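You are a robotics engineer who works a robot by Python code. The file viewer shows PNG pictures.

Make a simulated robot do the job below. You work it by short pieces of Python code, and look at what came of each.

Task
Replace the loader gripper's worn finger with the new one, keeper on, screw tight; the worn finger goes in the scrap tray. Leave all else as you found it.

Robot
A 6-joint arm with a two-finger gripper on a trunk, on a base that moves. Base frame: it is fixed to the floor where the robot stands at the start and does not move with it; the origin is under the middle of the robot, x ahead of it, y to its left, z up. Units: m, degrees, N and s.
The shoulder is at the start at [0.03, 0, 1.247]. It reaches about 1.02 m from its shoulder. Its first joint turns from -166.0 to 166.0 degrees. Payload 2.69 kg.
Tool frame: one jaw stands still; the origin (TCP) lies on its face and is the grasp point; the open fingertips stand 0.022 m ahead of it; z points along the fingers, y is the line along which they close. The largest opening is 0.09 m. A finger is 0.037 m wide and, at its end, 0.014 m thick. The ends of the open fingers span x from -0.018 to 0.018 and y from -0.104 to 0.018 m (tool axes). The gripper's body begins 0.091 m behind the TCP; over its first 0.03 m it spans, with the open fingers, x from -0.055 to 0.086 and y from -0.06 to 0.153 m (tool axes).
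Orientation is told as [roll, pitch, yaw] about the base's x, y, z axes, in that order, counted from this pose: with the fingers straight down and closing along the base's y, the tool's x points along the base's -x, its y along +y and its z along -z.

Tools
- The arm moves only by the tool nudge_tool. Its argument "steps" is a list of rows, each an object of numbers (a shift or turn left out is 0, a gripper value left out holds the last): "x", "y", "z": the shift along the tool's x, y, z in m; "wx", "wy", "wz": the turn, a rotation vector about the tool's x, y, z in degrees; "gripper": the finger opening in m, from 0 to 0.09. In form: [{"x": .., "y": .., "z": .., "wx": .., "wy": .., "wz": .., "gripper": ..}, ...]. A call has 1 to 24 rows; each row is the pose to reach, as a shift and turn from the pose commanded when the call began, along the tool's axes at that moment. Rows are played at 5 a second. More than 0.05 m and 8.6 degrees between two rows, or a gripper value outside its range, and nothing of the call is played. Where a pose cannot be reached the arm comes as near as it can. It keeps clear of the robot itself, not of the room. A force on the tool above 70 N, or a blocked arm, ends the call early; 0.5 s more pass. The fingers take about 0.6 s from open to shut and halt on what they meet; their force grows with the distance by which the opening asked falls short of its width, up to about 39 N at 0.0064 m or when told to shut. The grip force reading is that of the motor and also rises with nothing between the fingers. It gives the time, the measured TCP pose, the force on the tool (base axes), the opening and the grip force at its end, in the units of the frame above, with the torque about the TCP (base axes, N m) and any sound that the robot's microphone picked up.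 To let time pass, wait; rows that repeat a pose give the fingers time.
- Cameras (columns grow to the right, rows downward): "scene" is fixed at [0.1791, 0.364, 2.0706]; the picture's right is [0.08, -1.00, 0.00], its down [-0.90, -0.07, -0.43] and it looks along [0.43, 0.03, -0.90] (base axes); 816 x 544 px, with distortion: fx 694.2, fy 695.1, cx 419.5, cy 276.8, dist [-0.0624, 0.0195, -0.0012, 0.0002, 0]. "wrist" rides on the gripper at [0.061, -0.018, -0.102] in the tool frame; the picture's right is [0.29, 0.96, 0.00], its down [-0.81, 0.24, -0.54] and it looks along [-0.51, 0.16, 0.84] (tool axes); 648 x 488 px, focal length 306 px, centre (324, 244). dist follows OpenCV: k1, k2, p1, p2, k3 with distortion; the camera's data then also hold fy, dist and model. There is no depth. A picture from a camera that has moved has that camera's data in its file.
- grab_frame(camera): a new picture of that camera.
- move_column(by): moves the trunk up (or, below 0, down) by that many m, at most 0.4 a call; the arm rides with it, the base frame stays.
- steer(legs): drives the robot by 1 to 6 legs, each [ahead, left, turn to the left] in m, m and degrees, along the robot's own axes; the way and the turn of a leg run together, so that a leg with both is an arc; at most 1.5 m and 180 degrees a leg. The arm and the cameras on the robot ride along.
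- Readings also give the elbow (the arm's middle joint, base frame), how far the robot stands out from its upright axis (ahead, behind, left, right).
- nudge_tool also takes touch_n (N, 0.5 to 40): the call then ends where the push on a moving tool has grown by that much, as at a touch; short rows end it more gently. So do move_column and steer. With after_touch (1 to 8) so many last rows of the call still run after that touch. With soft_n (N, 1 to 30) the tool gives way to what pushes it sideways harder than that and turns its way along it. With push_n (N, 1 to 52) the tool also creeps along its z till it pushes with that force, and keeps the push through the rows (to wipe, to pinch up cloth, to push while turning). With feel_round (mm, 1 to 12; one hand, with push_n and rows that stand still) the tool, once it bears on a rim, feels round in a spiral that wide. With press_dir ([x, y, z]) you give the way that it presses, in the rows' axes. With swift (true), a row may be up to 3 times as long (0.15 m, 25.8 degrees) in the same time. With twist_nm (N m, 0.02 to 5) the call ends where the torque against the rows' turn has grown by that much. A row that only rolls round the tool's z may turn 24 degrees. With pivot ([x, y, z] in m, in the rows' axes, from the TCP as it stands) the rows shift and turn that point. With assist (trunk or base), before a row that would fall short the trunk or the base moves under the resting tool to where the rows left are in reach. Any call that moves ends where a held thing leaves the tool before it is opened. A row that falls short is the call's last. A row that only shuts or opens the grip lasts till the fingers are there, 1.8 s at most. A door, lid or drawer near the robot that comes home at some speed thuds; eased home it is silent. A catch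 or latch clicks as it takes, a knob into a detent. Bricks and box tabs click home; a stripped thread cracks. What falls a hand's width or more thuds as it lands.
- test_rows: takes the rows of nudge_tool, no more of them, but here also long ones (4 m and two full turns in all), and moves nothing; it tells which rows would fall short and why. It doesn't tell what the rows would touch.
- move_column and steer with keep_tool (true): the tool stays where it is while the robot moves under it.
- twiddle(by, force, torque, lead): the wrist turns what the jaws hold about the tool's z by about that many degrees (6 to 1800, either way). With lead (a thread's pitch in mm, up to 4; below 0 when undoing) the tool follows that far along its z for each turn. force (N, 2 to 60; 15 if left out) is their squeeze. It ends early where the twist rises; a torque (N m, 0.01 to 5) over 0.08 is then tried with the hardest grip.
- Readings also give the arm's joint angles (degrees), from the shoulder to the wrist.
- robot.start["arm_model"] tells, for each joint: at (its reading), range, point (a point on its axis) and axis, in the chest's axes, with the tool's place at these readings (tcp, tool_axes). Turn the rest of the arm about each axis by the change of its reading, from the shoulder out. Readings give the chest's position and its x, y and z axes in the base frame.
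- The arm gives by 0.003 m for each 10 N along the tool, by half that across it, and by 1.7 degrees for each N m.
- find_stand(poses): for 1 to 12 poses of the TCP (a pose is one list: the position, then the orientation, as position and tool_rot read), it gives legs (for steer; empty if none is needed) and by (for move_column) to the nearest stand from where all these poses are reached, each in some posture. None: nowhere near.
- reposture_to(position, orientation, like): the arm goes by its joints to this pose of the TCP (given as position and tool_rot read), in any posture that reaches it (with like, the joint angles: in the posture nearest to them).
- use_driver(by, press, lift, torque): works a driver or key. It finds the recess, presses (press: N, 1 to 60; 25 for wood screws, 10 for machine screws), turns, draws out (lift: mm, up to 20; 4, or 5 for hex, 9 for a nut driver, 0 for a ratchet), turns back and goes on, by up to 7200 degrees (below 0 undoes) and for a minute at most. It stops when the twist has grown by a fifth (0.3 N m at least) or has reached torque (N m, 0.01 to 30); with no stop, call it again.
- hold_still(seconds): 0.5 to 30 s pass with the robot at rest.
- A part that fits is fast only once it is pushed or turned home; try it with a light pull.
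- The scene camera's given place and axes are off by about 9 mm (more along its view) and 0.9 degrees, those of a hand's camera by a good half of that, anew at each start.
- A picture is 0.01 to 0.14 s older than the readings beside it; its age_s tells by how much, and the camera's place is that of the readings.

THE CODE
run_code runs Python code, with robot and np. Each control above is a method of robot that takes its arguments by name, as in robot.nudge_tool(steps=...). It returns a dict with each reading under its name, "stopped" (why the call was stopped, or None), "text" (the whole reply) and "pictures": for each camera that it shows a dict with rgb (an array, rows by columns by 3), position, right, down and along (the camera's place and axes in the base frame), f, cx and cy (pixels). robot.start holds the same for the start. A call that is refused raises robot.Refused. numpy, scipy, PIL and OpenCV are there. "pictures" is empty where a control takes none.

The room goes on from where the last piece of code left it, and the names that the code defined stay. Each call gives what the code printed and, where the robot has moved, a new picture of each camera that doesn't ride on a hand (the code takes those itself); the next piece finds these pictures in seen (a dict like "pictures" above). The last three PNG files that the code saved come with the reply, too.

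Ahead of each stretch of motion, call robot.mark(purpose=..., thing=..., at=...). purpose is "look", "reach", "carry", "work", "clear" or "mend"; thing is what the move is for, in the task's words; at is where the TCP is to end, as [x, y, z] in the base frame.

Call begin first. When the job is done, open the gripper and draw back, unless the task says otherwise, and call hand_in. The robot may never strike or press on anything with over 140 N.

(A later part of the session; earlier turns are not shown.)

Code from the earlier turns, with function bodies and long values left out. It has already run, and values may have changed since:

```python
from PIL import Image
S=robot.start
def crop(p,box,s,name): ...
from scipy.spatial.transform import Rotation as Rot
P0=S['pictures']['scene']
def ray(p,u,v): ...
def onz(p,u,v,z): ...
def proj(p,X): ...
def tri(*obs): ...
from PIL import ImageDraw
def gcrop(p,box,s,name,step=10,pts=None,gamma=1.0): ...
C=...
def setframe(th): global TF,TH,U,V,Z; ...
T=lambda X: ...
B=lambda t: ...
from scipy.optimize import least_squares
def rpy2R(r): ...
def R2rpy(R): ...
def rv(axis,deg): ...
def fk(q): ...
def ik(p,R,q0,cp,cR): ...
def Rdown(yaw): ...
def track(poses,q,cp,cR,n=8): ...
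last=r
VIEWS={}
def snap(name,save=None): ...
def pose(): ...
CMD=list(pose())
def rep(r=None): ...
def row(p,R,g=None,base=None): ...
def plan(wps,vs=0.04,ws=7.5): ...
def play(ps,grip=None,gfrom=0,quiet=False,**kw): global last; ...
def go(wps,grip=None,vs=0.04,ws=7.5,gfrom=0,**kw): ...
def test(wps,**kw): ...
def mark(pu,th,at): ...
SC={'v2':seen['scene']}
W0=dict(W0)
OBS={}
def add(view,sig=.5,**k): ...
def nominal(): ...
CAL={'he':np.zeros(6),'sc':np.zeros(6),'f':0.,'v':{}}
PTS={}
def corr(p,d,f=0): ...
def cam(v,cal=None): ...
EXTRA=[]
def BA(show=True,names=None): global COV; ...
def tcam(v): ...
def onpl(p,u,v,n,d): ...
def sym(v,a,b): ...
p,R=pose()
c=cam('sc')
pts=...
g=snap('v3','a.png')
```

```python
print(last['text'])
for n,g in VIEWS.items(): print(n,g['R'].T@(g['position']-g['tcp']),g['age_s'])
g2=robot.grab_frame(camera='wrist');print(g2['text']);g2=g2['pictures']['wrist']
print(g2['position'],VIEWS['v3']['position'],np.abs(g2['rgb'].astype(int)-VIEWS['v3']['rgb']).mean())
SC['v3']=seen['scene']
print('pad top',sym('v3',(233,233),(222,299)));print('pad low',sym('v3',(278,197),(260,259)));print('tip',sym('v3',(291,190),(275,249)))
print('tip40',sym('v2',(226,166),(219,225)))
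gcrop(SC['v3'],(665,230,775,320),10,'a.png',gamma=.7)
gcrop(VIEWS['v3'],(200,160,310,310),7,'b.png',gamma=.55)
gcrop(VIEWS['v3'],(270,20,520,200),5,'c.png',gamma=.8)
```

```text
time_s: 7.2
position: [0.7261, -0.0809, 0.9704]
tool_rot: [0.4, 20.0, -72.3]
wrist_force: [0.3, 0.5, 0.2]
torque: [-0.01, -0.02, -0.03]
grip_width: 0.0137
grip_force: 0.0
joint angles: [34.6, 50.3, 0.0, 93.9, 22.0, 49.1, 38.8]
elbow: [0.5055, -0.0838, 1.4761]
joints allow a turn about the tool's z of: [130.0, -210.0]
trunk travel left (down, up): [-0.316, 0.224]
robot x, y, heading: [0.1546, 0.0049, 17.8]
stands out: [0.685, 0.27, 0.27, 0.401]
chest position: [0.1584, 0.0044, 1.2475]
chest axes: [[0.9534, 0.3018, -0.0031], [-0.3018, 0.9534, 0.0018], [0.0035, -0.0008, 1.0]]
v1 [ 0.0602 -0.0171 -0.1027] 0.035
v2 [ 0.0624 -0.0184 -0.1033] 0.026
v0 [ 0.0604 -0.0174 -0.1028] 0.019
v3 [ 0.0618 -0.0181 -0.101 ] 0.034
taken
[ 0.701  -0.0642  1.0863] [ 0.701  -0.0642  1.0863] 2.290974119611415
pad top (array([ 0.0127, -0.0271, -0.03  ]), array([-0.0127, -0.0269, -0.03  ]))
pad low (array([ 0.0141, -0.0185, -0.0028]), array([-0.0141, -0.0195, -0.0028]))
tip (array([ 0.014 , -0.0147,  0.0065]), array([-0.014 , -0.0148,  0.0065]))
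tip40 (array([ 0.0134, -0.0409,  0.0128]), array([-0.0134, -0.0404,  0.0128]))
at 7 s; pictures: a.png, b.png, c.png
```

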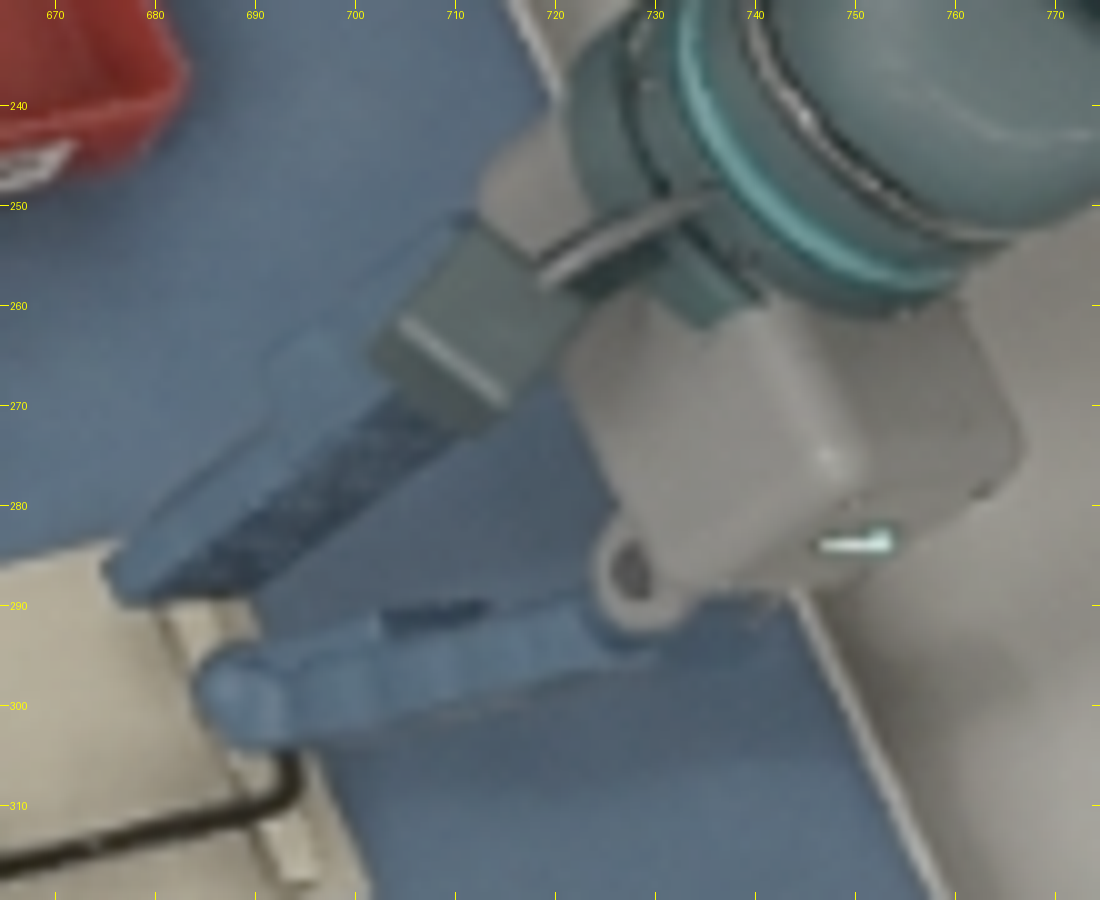

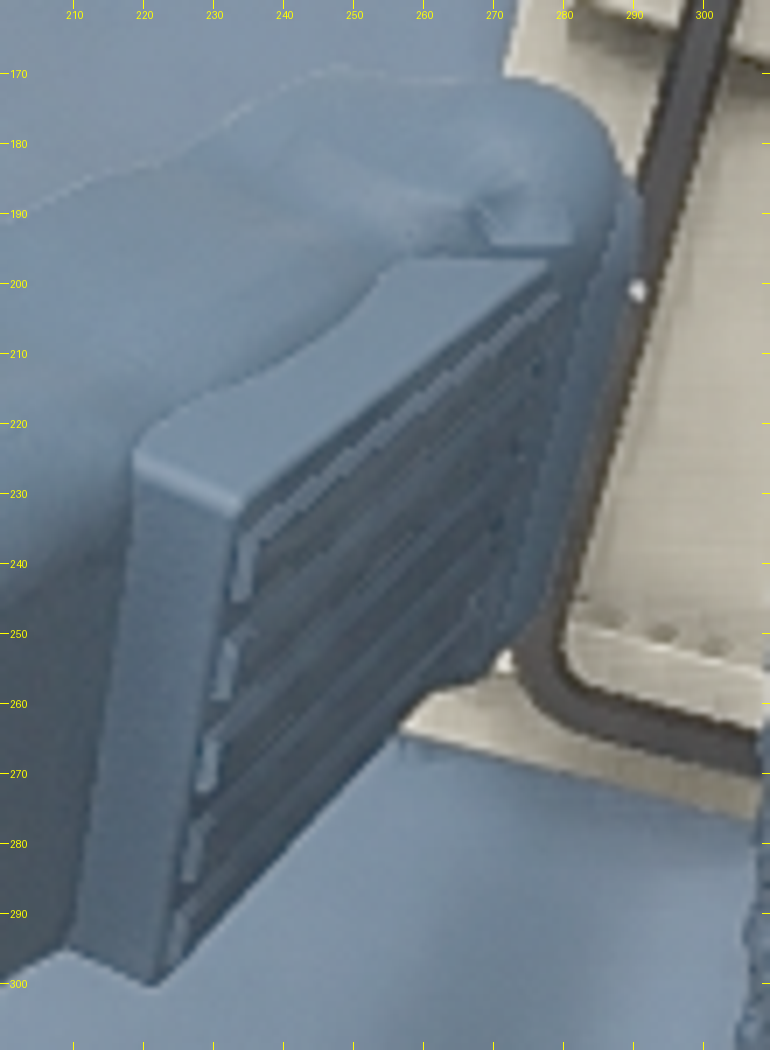

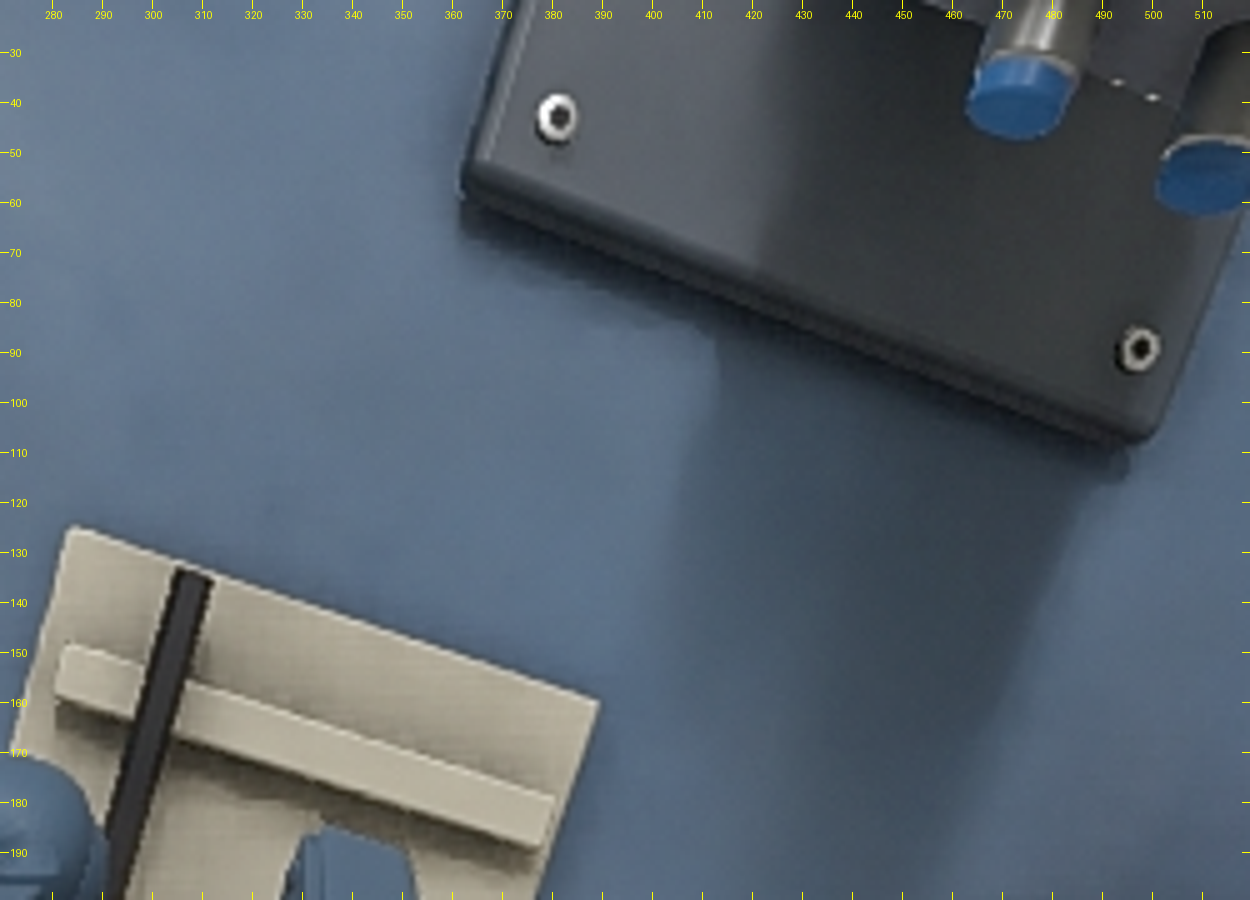

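```python
add('v3',g_nr=(381.2,43),g_fr=(497.3,89.2),r_nl=(283.6,124.3),r_fl=(389.5,160),r_nr=(256.5,264.3),ktip=(308.3,134.5),railL=(281.5,153.2),kmark=(290.6,201))
BA(names=['ktip','kmark','railL','r_nl','r_fl','r_nr','g_nr','sR','bh_r'])
def ovl(p,box,s,name,lines,gamma=.7,step=10):
    gcrop(p,box,s,name,step=step,gamma=gamma);im=Image.open(name);d=ImageDraw.Draw(im)
    for L in lines:
        q=[((u-box[0]+.5)*s,(v-box[1]+.5)*s) for u,v in L];d.line(q,fill=(255,60,60))
    im.save(name)
HEt=np.array([.061,-.018,-.102]);HER=nominal()[1]
def nominal(): return HEt,HER
def tpose(v):
    g=VIEWS[v];Rc=np.stack([g['right'],g['down'],g['along']],1);R=Rot.from_matrix(Rc@HER.T).as_matrix();return g['position']-R@HEt,R
for v in VIEWS: print(v,T(tpose(v)[0]),R2rpy(tpose(v)[1]),T(VIEWS[v]['tcp']),R2rpy(VIEWS[v]['R']))
a=np.linspace(0,2*np.pi,40)
def model(y0,z0,r=.007,h=.014):
    L=[np.array([[.0145,0,-.045],[.0145,0,.02],[-.0145,0,.02],[-.0145,0,-.045],[.0145,0,-.045]])]
    for x in(h,-h): L.append(np.stack([x+0*a,y0+r*np.cos(a),z0+r*np.sin(a)],1))
    return L
M=model(-.0215,.0065)+[np.array([[.0135,-.027,-.03],[.0135,-.019,-.003],[-.0135,-.019,-.003],[-.0135,-.027,-.03],[.0135,-.027,-.03]])]
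p,R=tpose('v3')
ovl(SC['v3'],(665,250,745,315),14,'a.png',[proj(cam('sc'),p+l@R.T) for l in M],step=5)
ovl(VIEWS['v3'],(200,160,370,370),5,'b.png',[proj(tcam('v3'),l) for l in M])
M=model(-.0475,.0128);p,R=tpose('v2')
ovl(SC['v2'],(645,245,725,310),14,'c.png',[proj(cam('sc'),p+l@R.T) for l in M],step=5)
```

```text
cost 39.7 n 79 he [ 0.0019  0.0011  0.0005  0.0033 -0.0002 -0.0125] sd [0.0016 0.0016 0.0027 0.0031 0.0031 0.005 ] f 0.13 sc [ 0.0018  0.0026 -0.002   0.0026  0.003   0.0088]
ktip [ 0.6553 -0.2452  0.8637] [1.1 1.2 3.1] {'v1': 0.2, 'v2': 0.0, 'sc': 0.6, 'v3': 0.2}
kmark [ 0.6553 -0.2922  0.8673] [1.  1.1 3.6] {'v2': 0.1, 'sc': 0.2, 'v3': 0.0}
railL [ 0.6409 -0.2625  0.8624] [1.  1.1 3.1] {'v1': 0.3, 'v2': 0.5, 'sc': 0.2, 'v3': 0.3}
r_nl [ 0.6367 -0.2423  0.8506] [1.1 1.1 3.1] {'v1': 0.1, 'v2': 0.6, 'sc': 0.2, 'v3': 0.3}
r_fl [ 0.7196 -0.2432  0.8506] [1.3 1.3 3.1] {'v1': 0.6, 'sc': 0.5, 'v3': 0.2}
r_nr [ 0.6386 -0.3494  0.8505] [1.3 1.1 3.1] {'v1': 0.8, 'v2': 2.0, 'sc': 0.9, 'v3': 5.5}
g_nr [ 0.6858 -0.1751  0.8617] [1.3 1.4 2.9] {'v2': 0.1, 'sc': 0.1, 'v3': 0.0}
sR [ 0.7308 -0.1534  0.9784] [1.8 1.5 4.5] {'v2': 0.0, 'sc': 0.1}
bh_r [0.7914 0.0347 0.879 ] [2.5 2.4 3.5] {'sc': 0.2, 'v0': 0.2}
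v1 [ 0.4321 -0.2767  1.209 ] [ 0.1259  0.2155 17.5588] [ 0.4313 -0.2775  1.2083] [ 0.1  0.2 17.6]
v2 [ 0.6592 -0.2078  1.1015] [  0.0436  10.1637 -72.1434] [ 0.6596 -0.2091  1.1   ] [  0.1  10.1 -72.2]
v0 [ 0.198  -0.3102  1.21  ] [ 0.0508  0.0511 -0.0547] [ 0.1971 -0.3107  1.2091] [-0.1  0.1  0. ]
v3 [ 0.6679 -0.2945  0.9697] [  0.3041  19.9694 -72.2572] [ 0.6682 -0.2955  0.9704] [  0.4  20.  -72.3]
at 7 s; pictures: a.png, b.png, c.png
```

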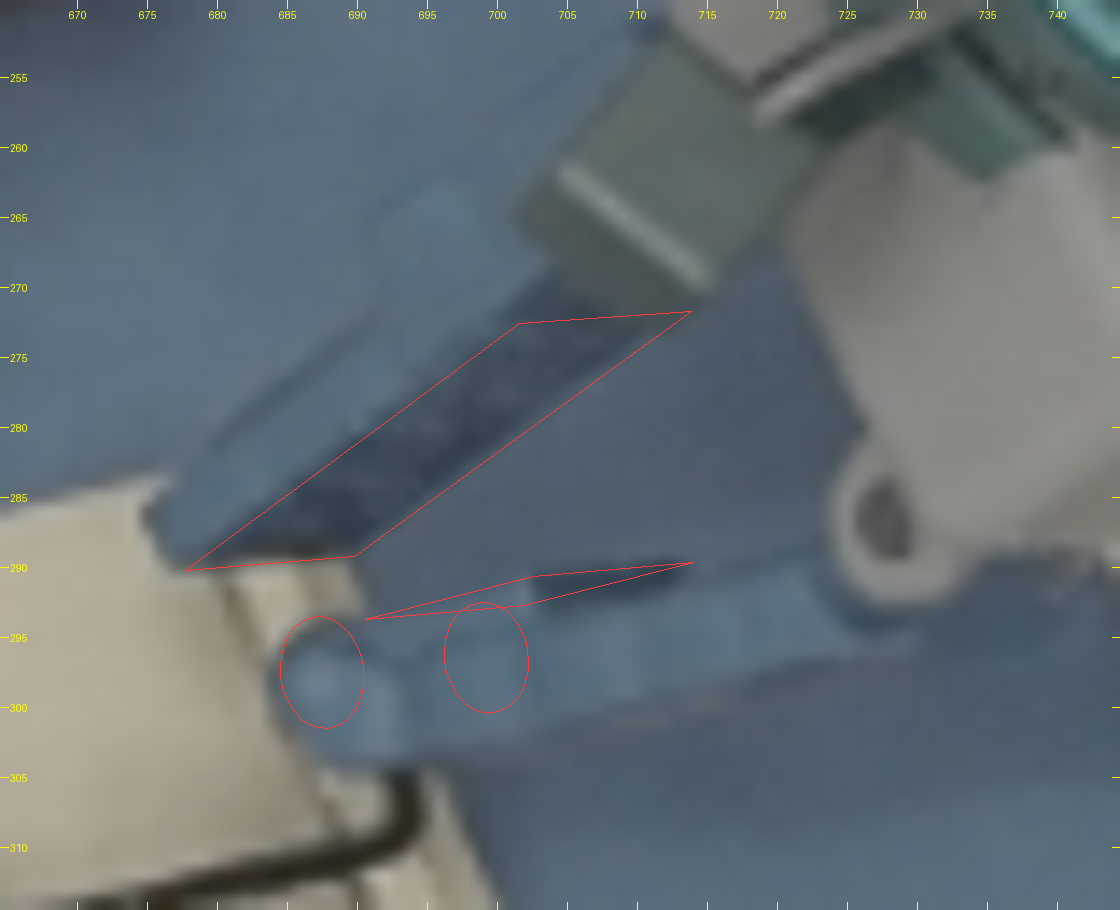

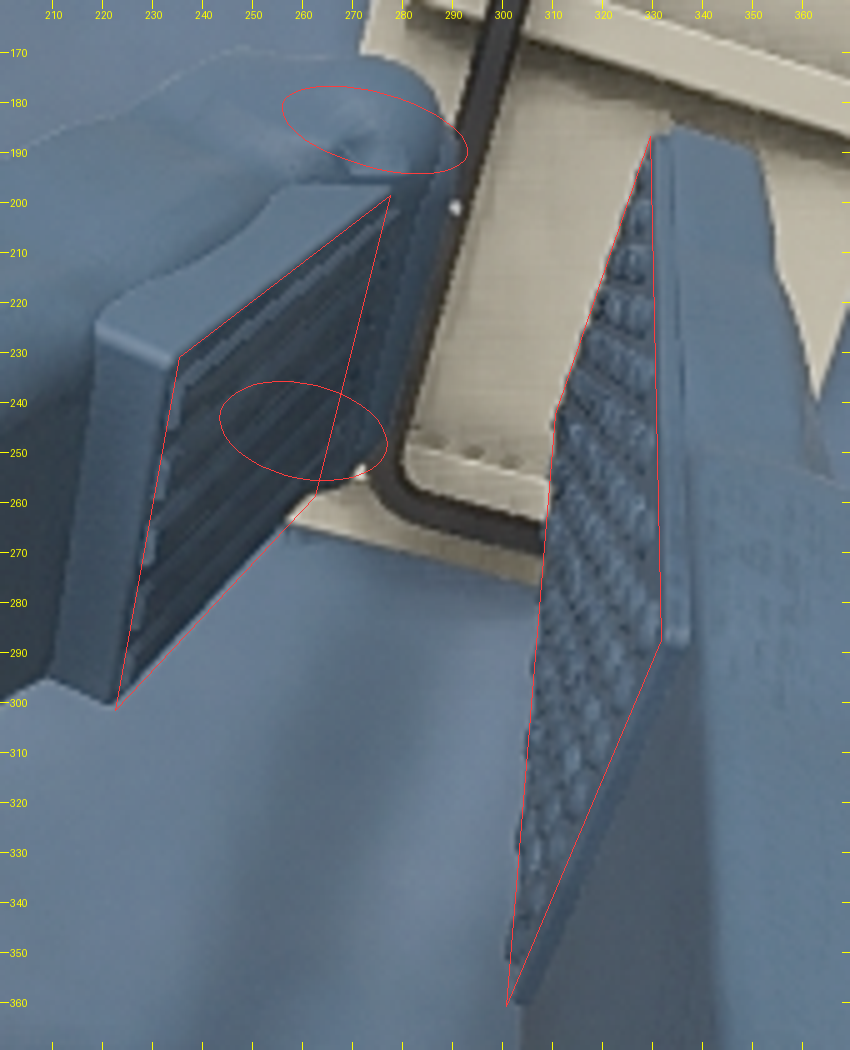

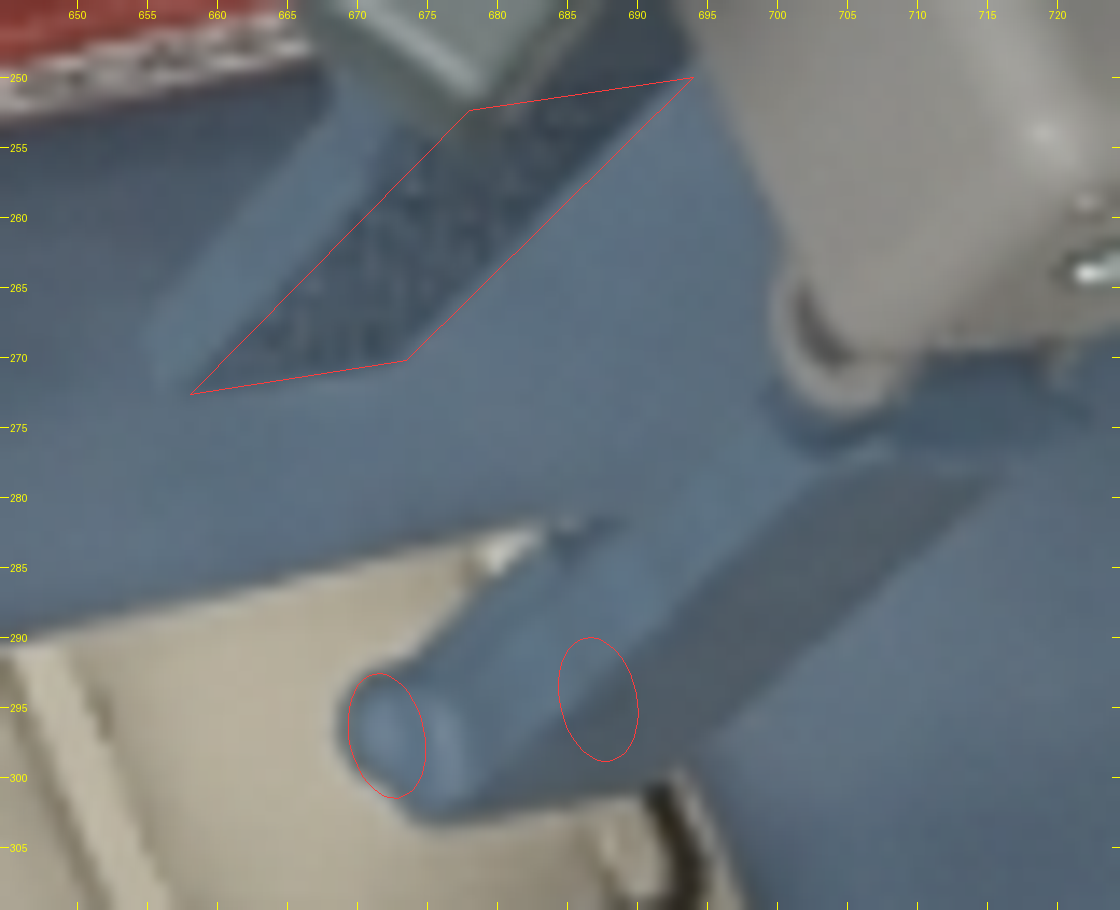

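```python
del OBS[('v3','r_nr')]
Rpk=rv(V,18)@Rdown(90)
wp=[([.664,-.303,.965],rv(V,10)@Rdown(50)),([.668,-.307,.918],Rpk)]
test(wp,ws=8.4)
mark('reach','hex key',[.653,-.307,.87])
go(wp,ws=8.4)
def snap(name,save=None):
    g=dict(robot.grab_frame(camera='wrist')['pictures']['wrist'])
    g['rgb']=np.mean([g['rgb']]+[robot.grab_frame(camera='wrist')['pictures']['wrist']['rgb'] for _ in range(2)],0).round().astype(np.uint8)
    g['tcp']=np.array(last['position']); g['R']=rpy2R(last['tool_rot']); g['grip']=last['grip_width']; g['cmd']=(CMD[0].copy(),CMD[1].copy())
    VIEWS[name]=g;p,R=tpose(name)
    print(name,'cam-tcp',T(p),'minus cmd mm',(T(p-CMD[0])*1e3).round(1),'deg',T(Rot.from_matrix(R@CMD[1].T).as_rotvec(degrees=True)).round(2),'| read-cmd',(T(g['tcp']-CMD[0])*1e3).round(1))
    if save: Image.fromarray(g['rgb']).resize((1296,976),Image.BICUBIC).save(save)
    return g
g=snap('v4','a.png')
```

```text
23 rows; qmin [  25.   50.    0.   85.  -10.   46. -108.] qmax [34. 59.  0. 94. 21. 57. 36.] end [  25.   59.    0.   85.  -10.   53. -108.]
every row is in reach
t 12.2 uvz [ 0.6675 -0.3072  0.9193] rot [18.2, 0.1, 107.5] F [-0.4  0.4 -0.4] M [0.02 0.   0.03] grip 0.0137 0.0 q [25.3, 58.2, 0.0, 85.7, -9.7, 52.8, -108.1] stop None
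    ["joints allow a turn about the tool's z of: [280.0, -60.0]"]
v4 cam-tcp [ 0.6671 -0.3053  0.9203] minus cmd mm [-0.9  1.7  2.3] deg [-0.09  0.17  0.05] | read-cmd [-0.5 -0.2  1.3]
at 12 s; pictures: scene, a.png
```

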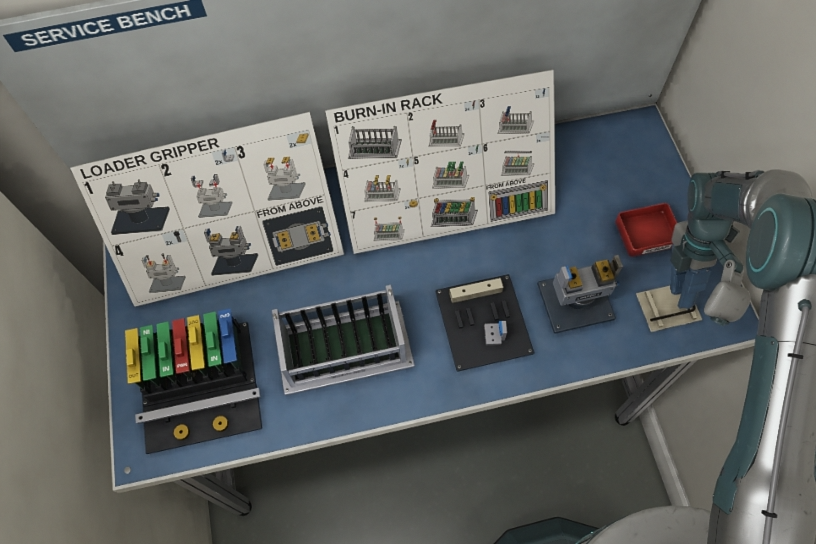

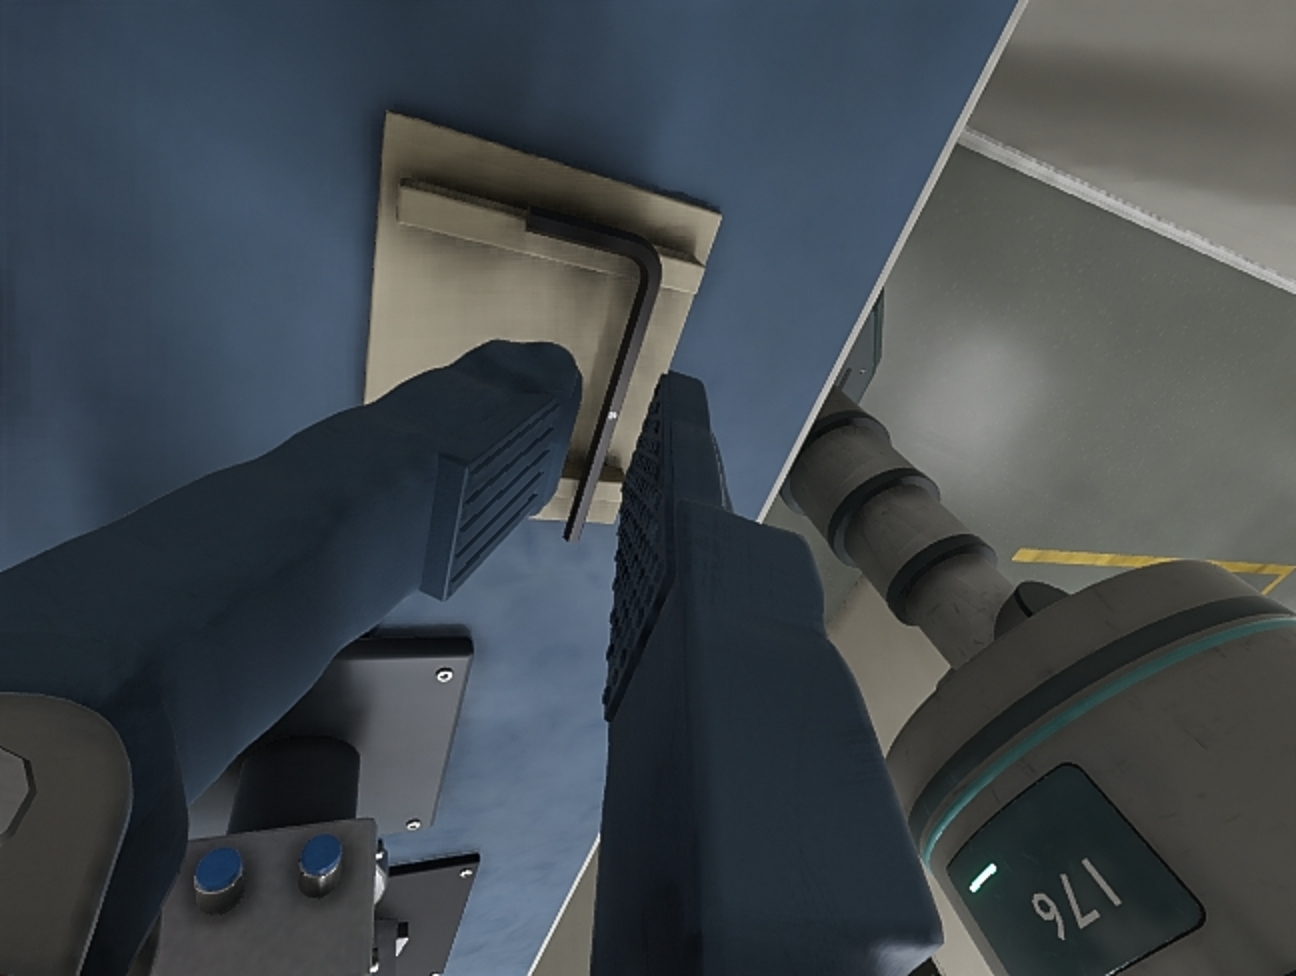

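```python
gcrop(g,(180,45,370,160),6.5,'a.png',gamma=.6)
gcrop(g,(255,185,335,285),10,'b.png',step=5,gamma=.6)
gcrop(g,(185,320,255,450),8,'c.png',gamma=.8)
```

```text
at 12 s; pictures: a.png, b.png, c.png
```

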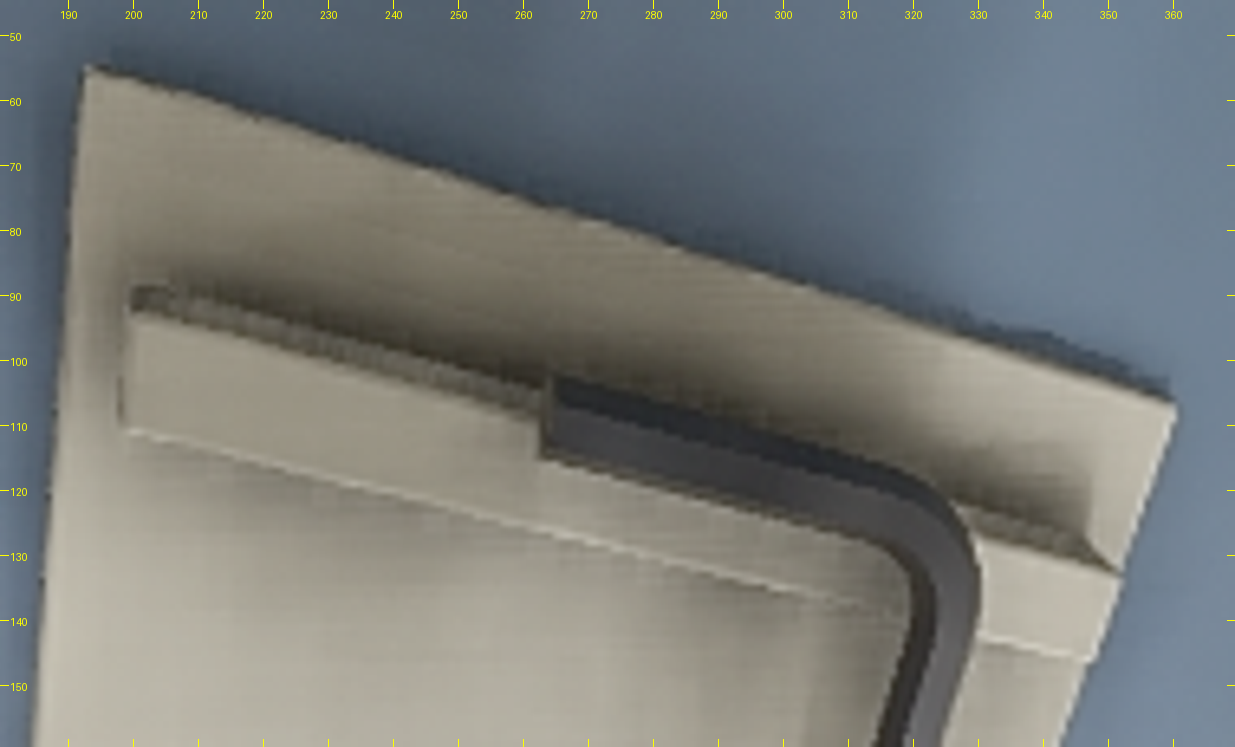

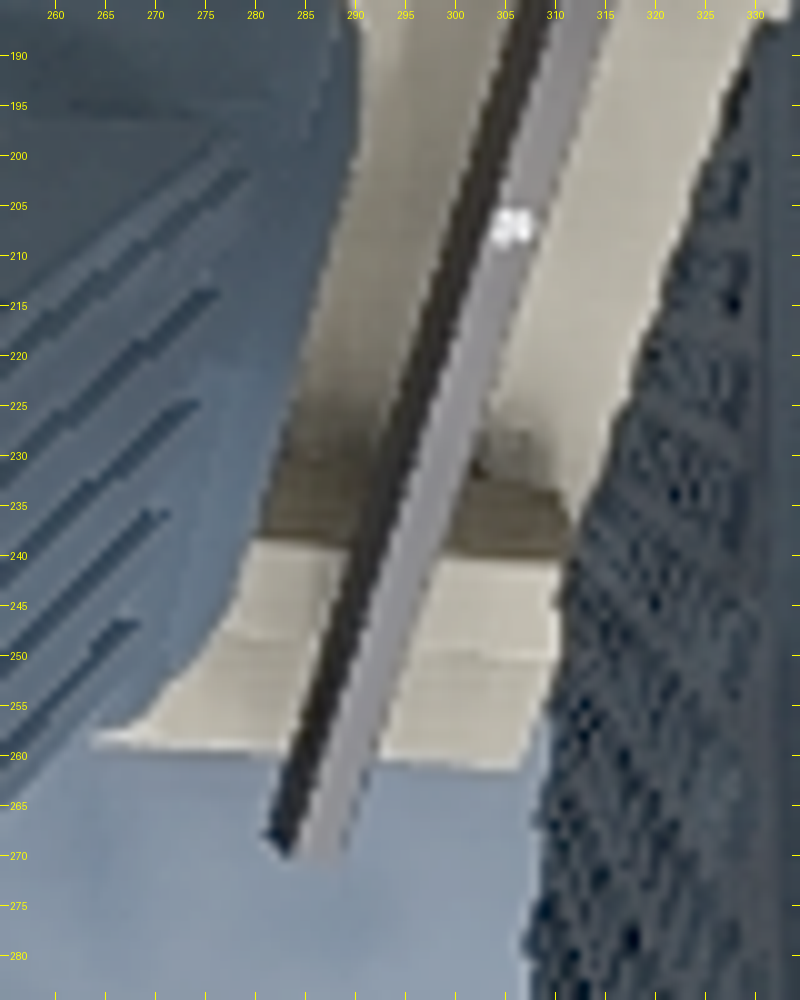

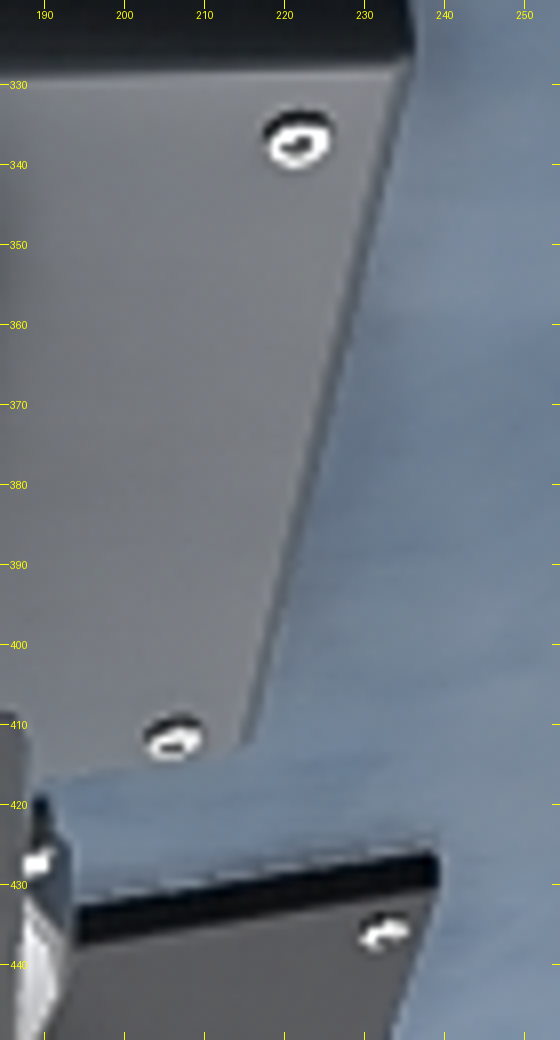

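```python
add('v4',r_fr=(192.5,54.7),r_nr=(360.7,106.7),r_nl=(306.5,261.5),kmark=(305.6,207.2),kshort=(263.3,108.6),railR=(350,139.3),g_nr=(221.7,337.5),g_nl=(206,412.5),pl_nr=(232.5,436.7))
add('v4',1.0,ktip=(285.3,268))
BA(names=['ktip','kmark','kshort','railL','railR','r_nl','r_fl','r_nr','r_fr','g_nr','g_nl','sR','bh_l'])
print({v:(d*1e3).round(2) for v,d in CAL['v'].items()})
import copy
keep=(copy.deepcopy(CAL),dict(PTS),dict(VIEWS))
for v in list(VIEWS):
    q=dict(VIEWS[v]);q['position']=q['tcp']+q['R']@HEt;q['right'],q['down'],q['along']=(q['R']@HER).T;VIEWS[v]=q
BA(names=['kmark','r_nr','g_nr']);print({v:(d*1e3).round(2) for v,d in CAL['v'].items()})
CAL.update(keep[0]);PTS.update(keep[1]);VIEWS.update(keep[2])
print(tcam('v2')['position'])
print('fixed top',sym('v2',(333,288),(303,357)));print('fixed tip',sym('v2',(331,187),(310,243)))
print('tip',sym('v3',(291,190),(275,249)));print('tip40',sym('v2',(226,166),(219,225)))
```

```text
cost 11.6 n 97 he [ 0.0019  0.0008 -0.0006  0.0025 -0.0001 -0.0135] sd [0.0008 0.001  0.0021 0.0022 0.0023 0.0034] f 0.33 sc [ 0.0016  0.0033 -0.004   0.0032  0.0029  0.0092]
ktip [ 0.6549 -0.245   0.8647] [0.6 0.5 2.3] {'v1': 0.1, 'v2': 0.2, 'sc': 0.5, 'v3': 0.1, 'v4': 0.2}
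kmark [ 0.6551 -0.292   0.8679] [0.5 0.5 2.2] {'v2': 0.2, 'sc': 0.4, 'v3': 0.2, 'v4': 0.0}
kshort [ 0.6878 -0.337   0.8662] [0.5 0.5 2.4] {'v1': 0.3, 'v2': 0.3, 'sc': 0.1, 'v4': 0.1}
railL [ 0.6406 -0.2623  0.8631] [0.6 0.5 2.4] {'v1': 0.2, 'v2': 0.3, 'sc': 0.1, 'v3': 0.2}
railR [ 0.6404 -0.3324  0.8629] [0.6 0.5 2.3] {'v1': 0.2, 'v2': 0.4, 'sc': 0.6, 'v4': 0.1}
r_nl [ 0.6363 -0.2422  0.8531] [0.6 0.5 2.2] {'v1': 0.4, 'v2': 0.5, 'sc': 0.4, 'v3': 0.2, 'v4': 0.2}
r_fl [ 0.7188 -0.243   0.8531] [0.7 0.7 2.2] {'v1': 0.3, 'sc': 0.2, 'v3': 0.0}
r_nr [ 0.6358 -0.3478  0.8531] [0.6 0.6 2.2] {'v1': 0.2, 'v2': 0.2, 'sc': 0.1, 'v4': 0.1}
r_fr [ 0.7181 -0.3483  0.8544] [0.7 0.6 2.7] {'v1': 0.1, 'sc': 0.3, 'v4': 0.1}
g_nr [ 0.6855 -0.1748  0.8623] [0.8 0.8 2.2] {'v2': 0.0, 'sc': 0.1, 'v3': 0.1, 'v4': 0.1}
g_nl [ 0.6863 -0.0713  0.8623] [1.1 1.  2.2] {'sc': 0.2, 'v0': 0.2, 'v2': 0.1, 'v4': 0.0}
sR [ 0.7302 -0.1531  0.9796] [1.4 0.8 4.1] {'v2': 0.0, 'sc': 0.1}
bh_l [0.7917 0.0848 0.8798] [2.  1.8 2.6] {'sc': 0.1, 'v0': 0.1, 'v1': 0.1}
{'v0': array([ 0.05, -0.02,  0.01,  0.2 ,  0.17, -0.32]), 'v1': array([ 0.05,  0.02,  0.04, -0.02,  0.44, -0.22]), 'v2': array([-0.03,  0.11, -0.05, -0.31, -0.54,  0.05]), 'v3': array([-0.01, -0.03, -0.  ,  0.07, -0.08,  0.1 ]), 'v4': array([-0.02, -0.07, -0.01,  0.21, -0.  , -0.18])}
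cost 13.4 n 97 he [ 0.0019  0.001  -0.0006  0.0005 -0.0013 -0.0106] sd [0.0009 0.001  0.0021 0.0022 0.0023 0.0034] f 0.18 sc [ 0.0019  0.0043 -0.0037  0.0054  0.0038  0.0119]
kmark [ 0.6555 -0.2938  0.8675] [0.5 0.5 2.2] {'v2': 0.2, 'sc': 0.3, 'v3': 0.1, 'v4': 0.1}
r_nr [ 0.6361 -0.3494  0.8526] [0.6 0.6 2.2] {'v1': 0.3, 'v2': 0.2, 'sc': 0.1, 'v4': 0.1}
g_nr [ 0.6864 -0.1765  0.8619] [0.8 0.8 2.2] {'v2': 0.2, 'sc': 0.2, 'v3': 0.4, 'v4': 0.3}
{'v0': array([ 0.07,  0.07, -0.04, -0.76,  0.62,  0.09]), 'v1': array([-0.02, -0.  ,  0.1 ,  0.32, -0.33, -0.17]), 'v2': array([ 0.04, -0.03, -0.21,  0.61, -0.23,  0.11]), 'v3': array([-0.1 ,  0.03,  0.19, -0.44, -0.41, -0.14]), 'v4': array([ 0.04, -0.05, -0.05,  0.28,  0.28, -0.38])}
[ 0.0612 -0.0161 -0.1029]
fixed top (array([ 0.0139,  0.0005, -0.0442]), array([-0.0139,  0.0004, -0.0442]))
fixed tip (array([0.0149, 0.0005, 0.0201]), array([-0.0149, -0.0003,  0.0201]))
tip (array([ 0.0141, -0.0155,  0.0069]), array([-0.0141, -0.0155,  0.0069]))
tip40 (array([ 0.0135, -0.0418,  0.013 ]), array([-0.0135, -0.0412,  0.013 ]))
at 12 s; pictures: none, as the robot has not moved
```

```python
def rebase(v): CMD[:]=tpose(v)
rebase('v4')
Rpk=rv(V,22)@Rdown(90)
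KEY0=np.array([.6550,-.307,.8655])
def tcp_for(pt,R,loc): return np.asarray(pt)-T(R@np.asarray(loc))
pk=tcp_for(KEY0,Rpk,[0,-.003,.0058]);print(pk)
pre=tcp_for(KEY0,Rpk,[0,-.006,.014])
go([(pre,Rpk)],grip=0.009,vs=.015)
g=snap('v5','a.png')
def intool(v,X): p,R=tpose(v);return (np.asarray(X)-p)@R
print(intool('v5',PTS['kmark']),proj(cam('v5'),[PTS['kmark'],PTS['ktip'],PTS['kshort']]))
gcrop(g,(220,100,380,330),4.5,'b.png',gamma=.6,pts=proj(cam('v5'),[PTS[n] for n in('kmark','ktip','kshort','r_nr','railR')]))
```

```text
[ 0.6544 -0.307   0.872 ]
t 13.4 uvz [ 0.6575 -0.3078  0.8808] rot [21.5, -0.3, 107.3] F [-0.7  1.5 -0.3] M [-0.    0.03 -0.02] grip 0.0084 0.1 q [25.4, 63.3, 0.0, 83.0, -11.0, 53.8, -107.1] stop None
    ["joints allow a turn about the tool's z of: [280.0, -60.0]"]
v5 cam-tcp [ 0.6571 -0.3065  0.8807] minus cmd mm [ 2.4  0.5 -0.1] deg [ 0.15 -0.4  -0.07] | read-cmd [ 2.8 -0.8  0.1]
[-0.0144 -0.0028  0.0126] [[304.1629 249.6881]
 [279.4643 315.6111]
 [247.7134 135.6658]]
at 13 s; pictures: scene, a.png, b.png
```

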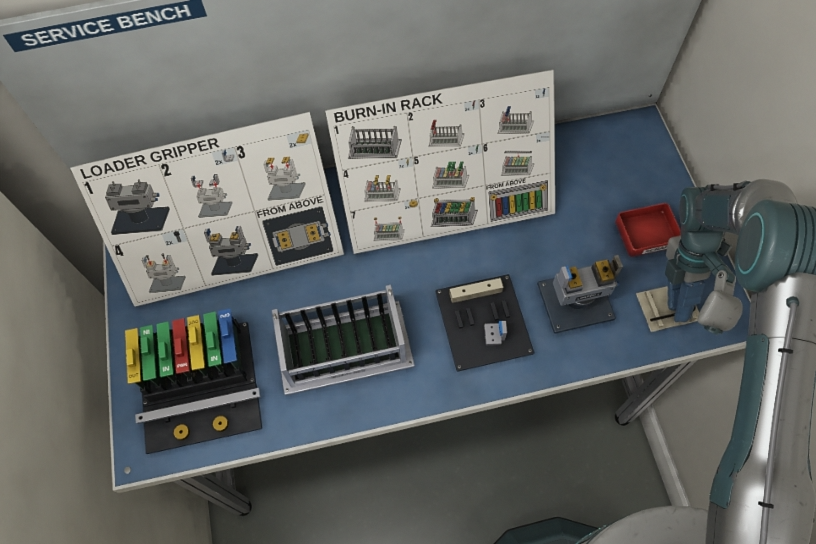

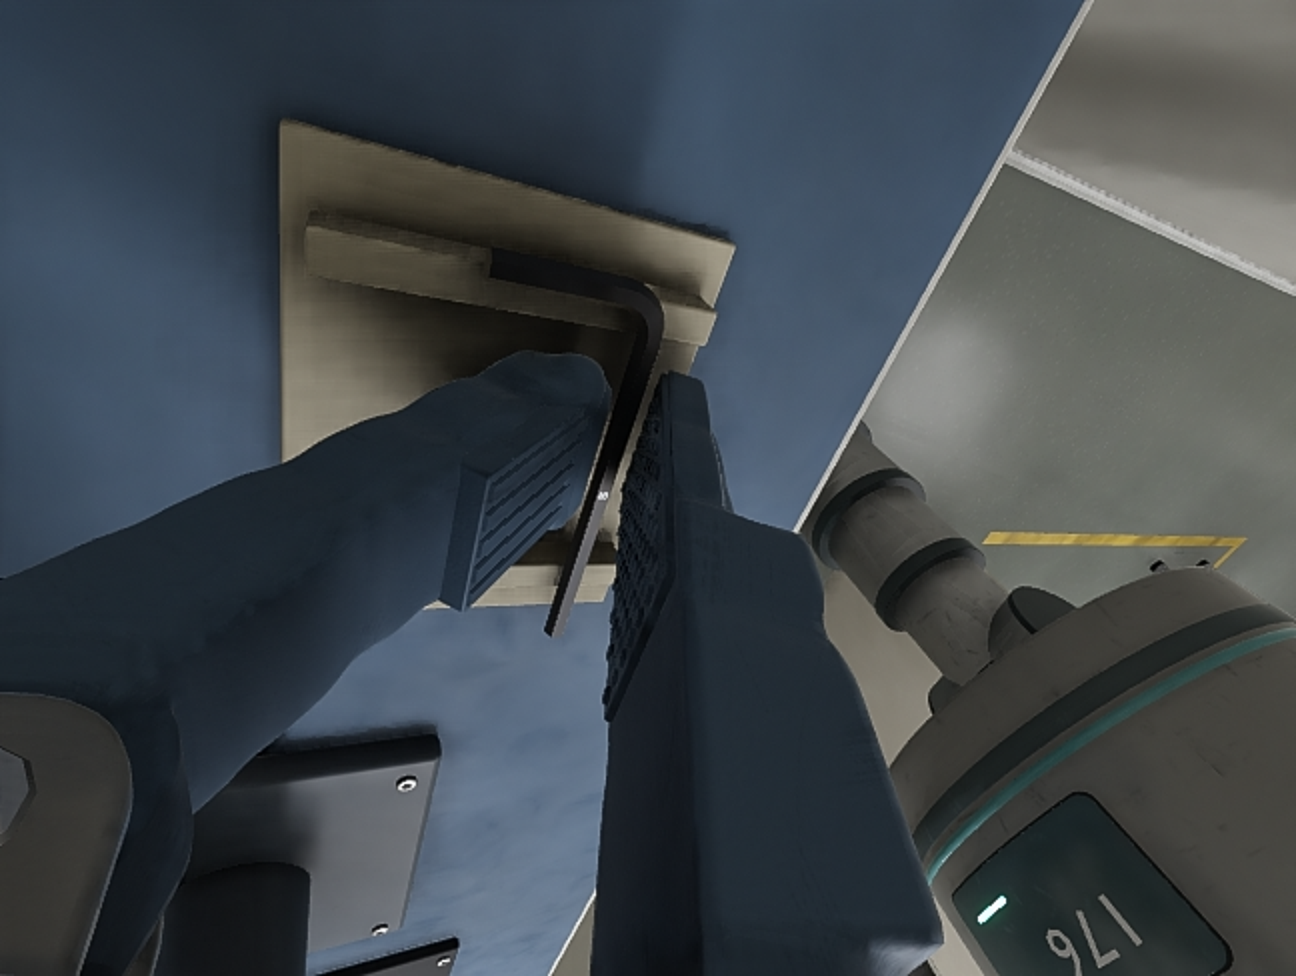

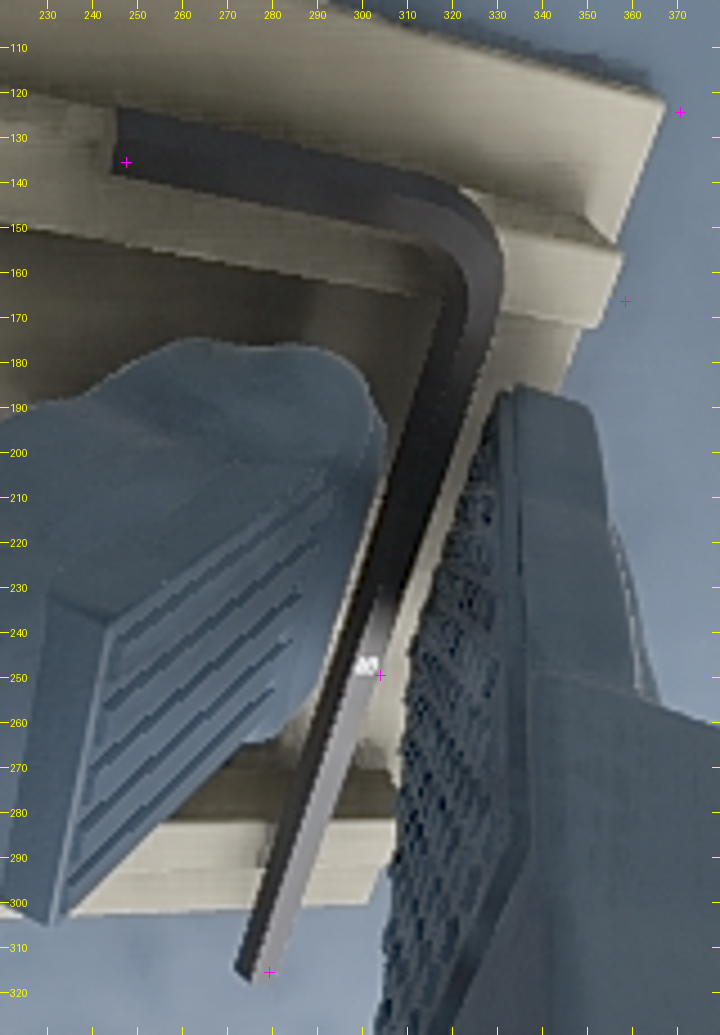

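```python
def blob(v,uv,rad,dark=True):
    a=(VIEWS[v]['rgb'] if v!='sc' else P0['rgb']).astype(float).mean(2);u,w_=uv
    for _ in range(4):
        Y,X=np.mgrid[:a.shape[0],:a.shape[1]];m=(X-u)**2+(Y-w_)**2<=rad**2
        x=a[m];th=(x.max()+x.min())/2;wt=np.clip((th-x) if dark else (x-th),0,None)
        u,w_=(X[m]*wt).sum()/wt.sum(),(Y[m]*wt).sum()/wt.sum()
    return (round(u,2),round(w_,2))
gcrop(g,(180,380,235,488),8,'a.png',gamma=.9,step=5)
gcrop(g,(130,50,170,90),12,'b.png',gamma=.7,step=5)
add('v5',kmark=(301,247.3),r_nr=(367.6,122.3),r_nl=(301,300.3),kshort=(244.8,130.7),railR=(355,164.3),r_fr=(140,58.7),g_nr=(202.7,392),g_nl=(189.2,465.3))
add('v5',1.,ktip=(276,315.5))
BA(names=['ktip','kmark','kshort','railR','r_nl','r_nr','r_fr','g_nr','g_nl'])
print({v:(d*1e3).round(2) for v,d in CAL['v'].items()})
print('fixed tip',sym('v2',(331,187),(310,243)));print('tip',sym('v5',(305.5,197),(289,254)))
```

```text
cost 19.0 n 115 he [ 0.002   0.0007  0.0006  0.0039 -0.     -0.0141] sd [0.0008 0.001  0.0019 0.002  0.0022 0.0033] f 0.17 sc [ 0.0008  0.0031 -0.0048  0.0024  0.0027  0.0088]
ktip [ 0.6551 -0.2448  0.8635] [0.6 0.5 2.1] {'v1': 0.3, 'v2': 0.2, 'sc': 0.5, 'v3': 0.3, 'v4': 0.4, 'v5': 1.3}
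kmark [ 0.6552 -0.292   0.8663] [0.5 0.4 2.1] {'v2': 0.2, 'sc': 0.4, 'v3': 0.2, 'v4': 0.1, 'v5': 0.1}
kshort [ 0.6877 -0.3372  0.8642] [0.5 0.5 2.2] {'v1': 0.6, 'v2': 0.3, 'sc': 0.3, 'v4': 0.6, 'v5': 0.6}
railR [ 0.6405 -0.3323  0.8612] [0.6 0.5 2.1] {'v1': 0.2, 'v2': 0.5, 'sc': 0.6, 'v4': 0.5, 'v5': 0.3}
r_nl [ 0.6364 -0.242   0.8513] [0.6 0.5 2.1] {'v1': 0.4, 'v2': 0.5, 'sc': 0.4, 'v3': 0.2, 'v4': 0.2, 'v5': 0.1}
r_nr [ 0.6359 -0.3478  0.8514] [0.5 0.5 2.1] {'v1': 0.3, 'v2': 0.2, 'sc': 0.1, 'v4': 0.2, 'v5': 0.3}
r_fr [ 0.7184 -0.3484  0.8524] [0.6 0.6 2.5] {'v1': 0.1, 'sc': 0.3, 'v4': 0.3, 'v5': 0.2}
g_nr [ 0.6856 -0.1744  0.8604] [0.8 0.7 2.1] {'v2': 0.2, 'sc': 0.2, 'v3': 0.2, 'v4': 0.1, 'v5': 0.1}
g_nl [ 0.6864 -0.0707  0.8604] [1.1 1.  2.1] {'sc': 0.3, 'v0': 0.2, 'v2': 0.2, 'v4': 0.1, 'v5': 0.1}
{'v0': array([ 0.05, -0.01,  0.01,  0.08,  0.23, -0.28]), 'v1': array([ 0.06,  0.03,  0.02, -0.09,  0.51,  0.01]), 'v2': array([-0.03,  0.07, -0.05, -0.17, -0.58,  0.18]), 'v3': array([-0.03, -0.02,  0.07, -0.12, -0.2 ,  0.15]), 'v4': array([-0.42, -0.46, -0.19,  0.83, -1.32,  0.16]), 'v5': array([ 0.4 ,  0.38,  0.15, -0.26,  1.37, -0.82])}
fixed tip (array([0.0148, 0.0006, 0.0206]), array([-0.0148, -0.0002,  0.0206]))
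tip (array([ 0.0136, -0.0094,  0.0058]), array([-0.0136, -0.009 ,  0.0058]))
at 13 s; pictures: a.png, b.png
```

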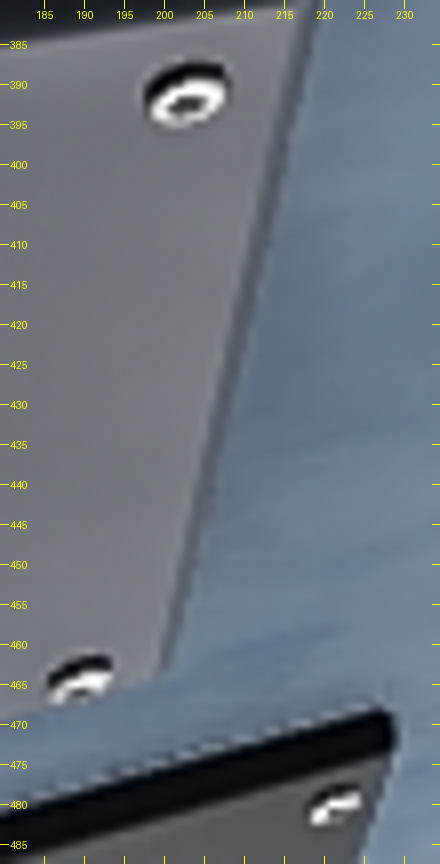

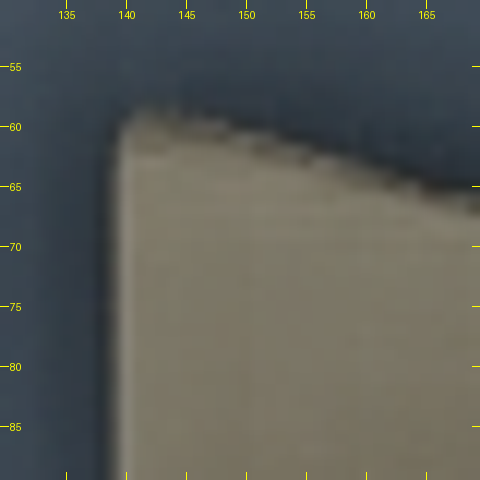

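```python
def Rc_(c): return np.stack([c['right'],c['down'],c['along']],1)
def vpose(v):
    c=cam(v);t=tcam(v);R=Rot.from_matrix(Rc_(c)@Rc_(t).T).as_matrix();return c['position']-R@t['position'],R
def intool(v,X): p,R=vpose(v);return (np.asarray(X)-p)@R
def rebase(v): CMD[:]=vpose(v)
p,R=vpose('v5');print(T(p),R2rpy(R))
KEY0=np.array([.6550,-.307,.8638]);print(intool('v5',B(KEY0)))
rebase('v5')
pk=tcp_for(KEY0,Rpk,[0,-.0032,.006]);print(pk)
mark('reach','hex key',pk)
go([(pk,Rpk),(pk+T(Rpk[:,2])*.002,Rpk)],vs=.0016,touch_n=3)
g=snap('v6')
gcrop(g,(220,100,380,330),4.5,'b.png',gamma=.6,pts=proj(cam('v6'),[PTS[n] for n in('kmark','ktip','kshort','r_nr','railR')]))
print(intool('v6',B(KEY0)))
```

```text
[ 0.6565 -0.3063  0.881 ] [ 21.6448  -0.1866 107.5062]
[ 0.0008 -0.0049  0.0165]
[ 0.6543 -0.307   0.8706]
t 15.3 uvz [ 0.6542 -0.3075  0.8739] rot [22.3, 0.0, 107.4] F [-0.2 -0.3  2.4] M [0.01 0.01 0.  ] grip 0.0084 0.1 q [25.3, 64.3, 0.0, 82.3, -11.5, 54.0, -106.5] stop stopped in row 7: the force on the tool changed by as much as was asked; the commanded pose now lies on the row's line, as far along as the tool got
    ["joints allow a turn about the tool's z of: [280.0, -60.0]", "stopped in row 7: the force on the tool changed by as much as was asked; the commanded pose now lies on the row's line, as far along as the tool got"]
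v6 cam-tcp [ 0.6543 -0.3055  0.8742] minus cmd mm [0.1 1.9 0.3] deg [-0.11 -0.08 -0.02] | read-cmd [0. 0. 0.]
[ 0.0014 -0.0046  0.0093]
at 15 s; pictures: scene, b.png
```

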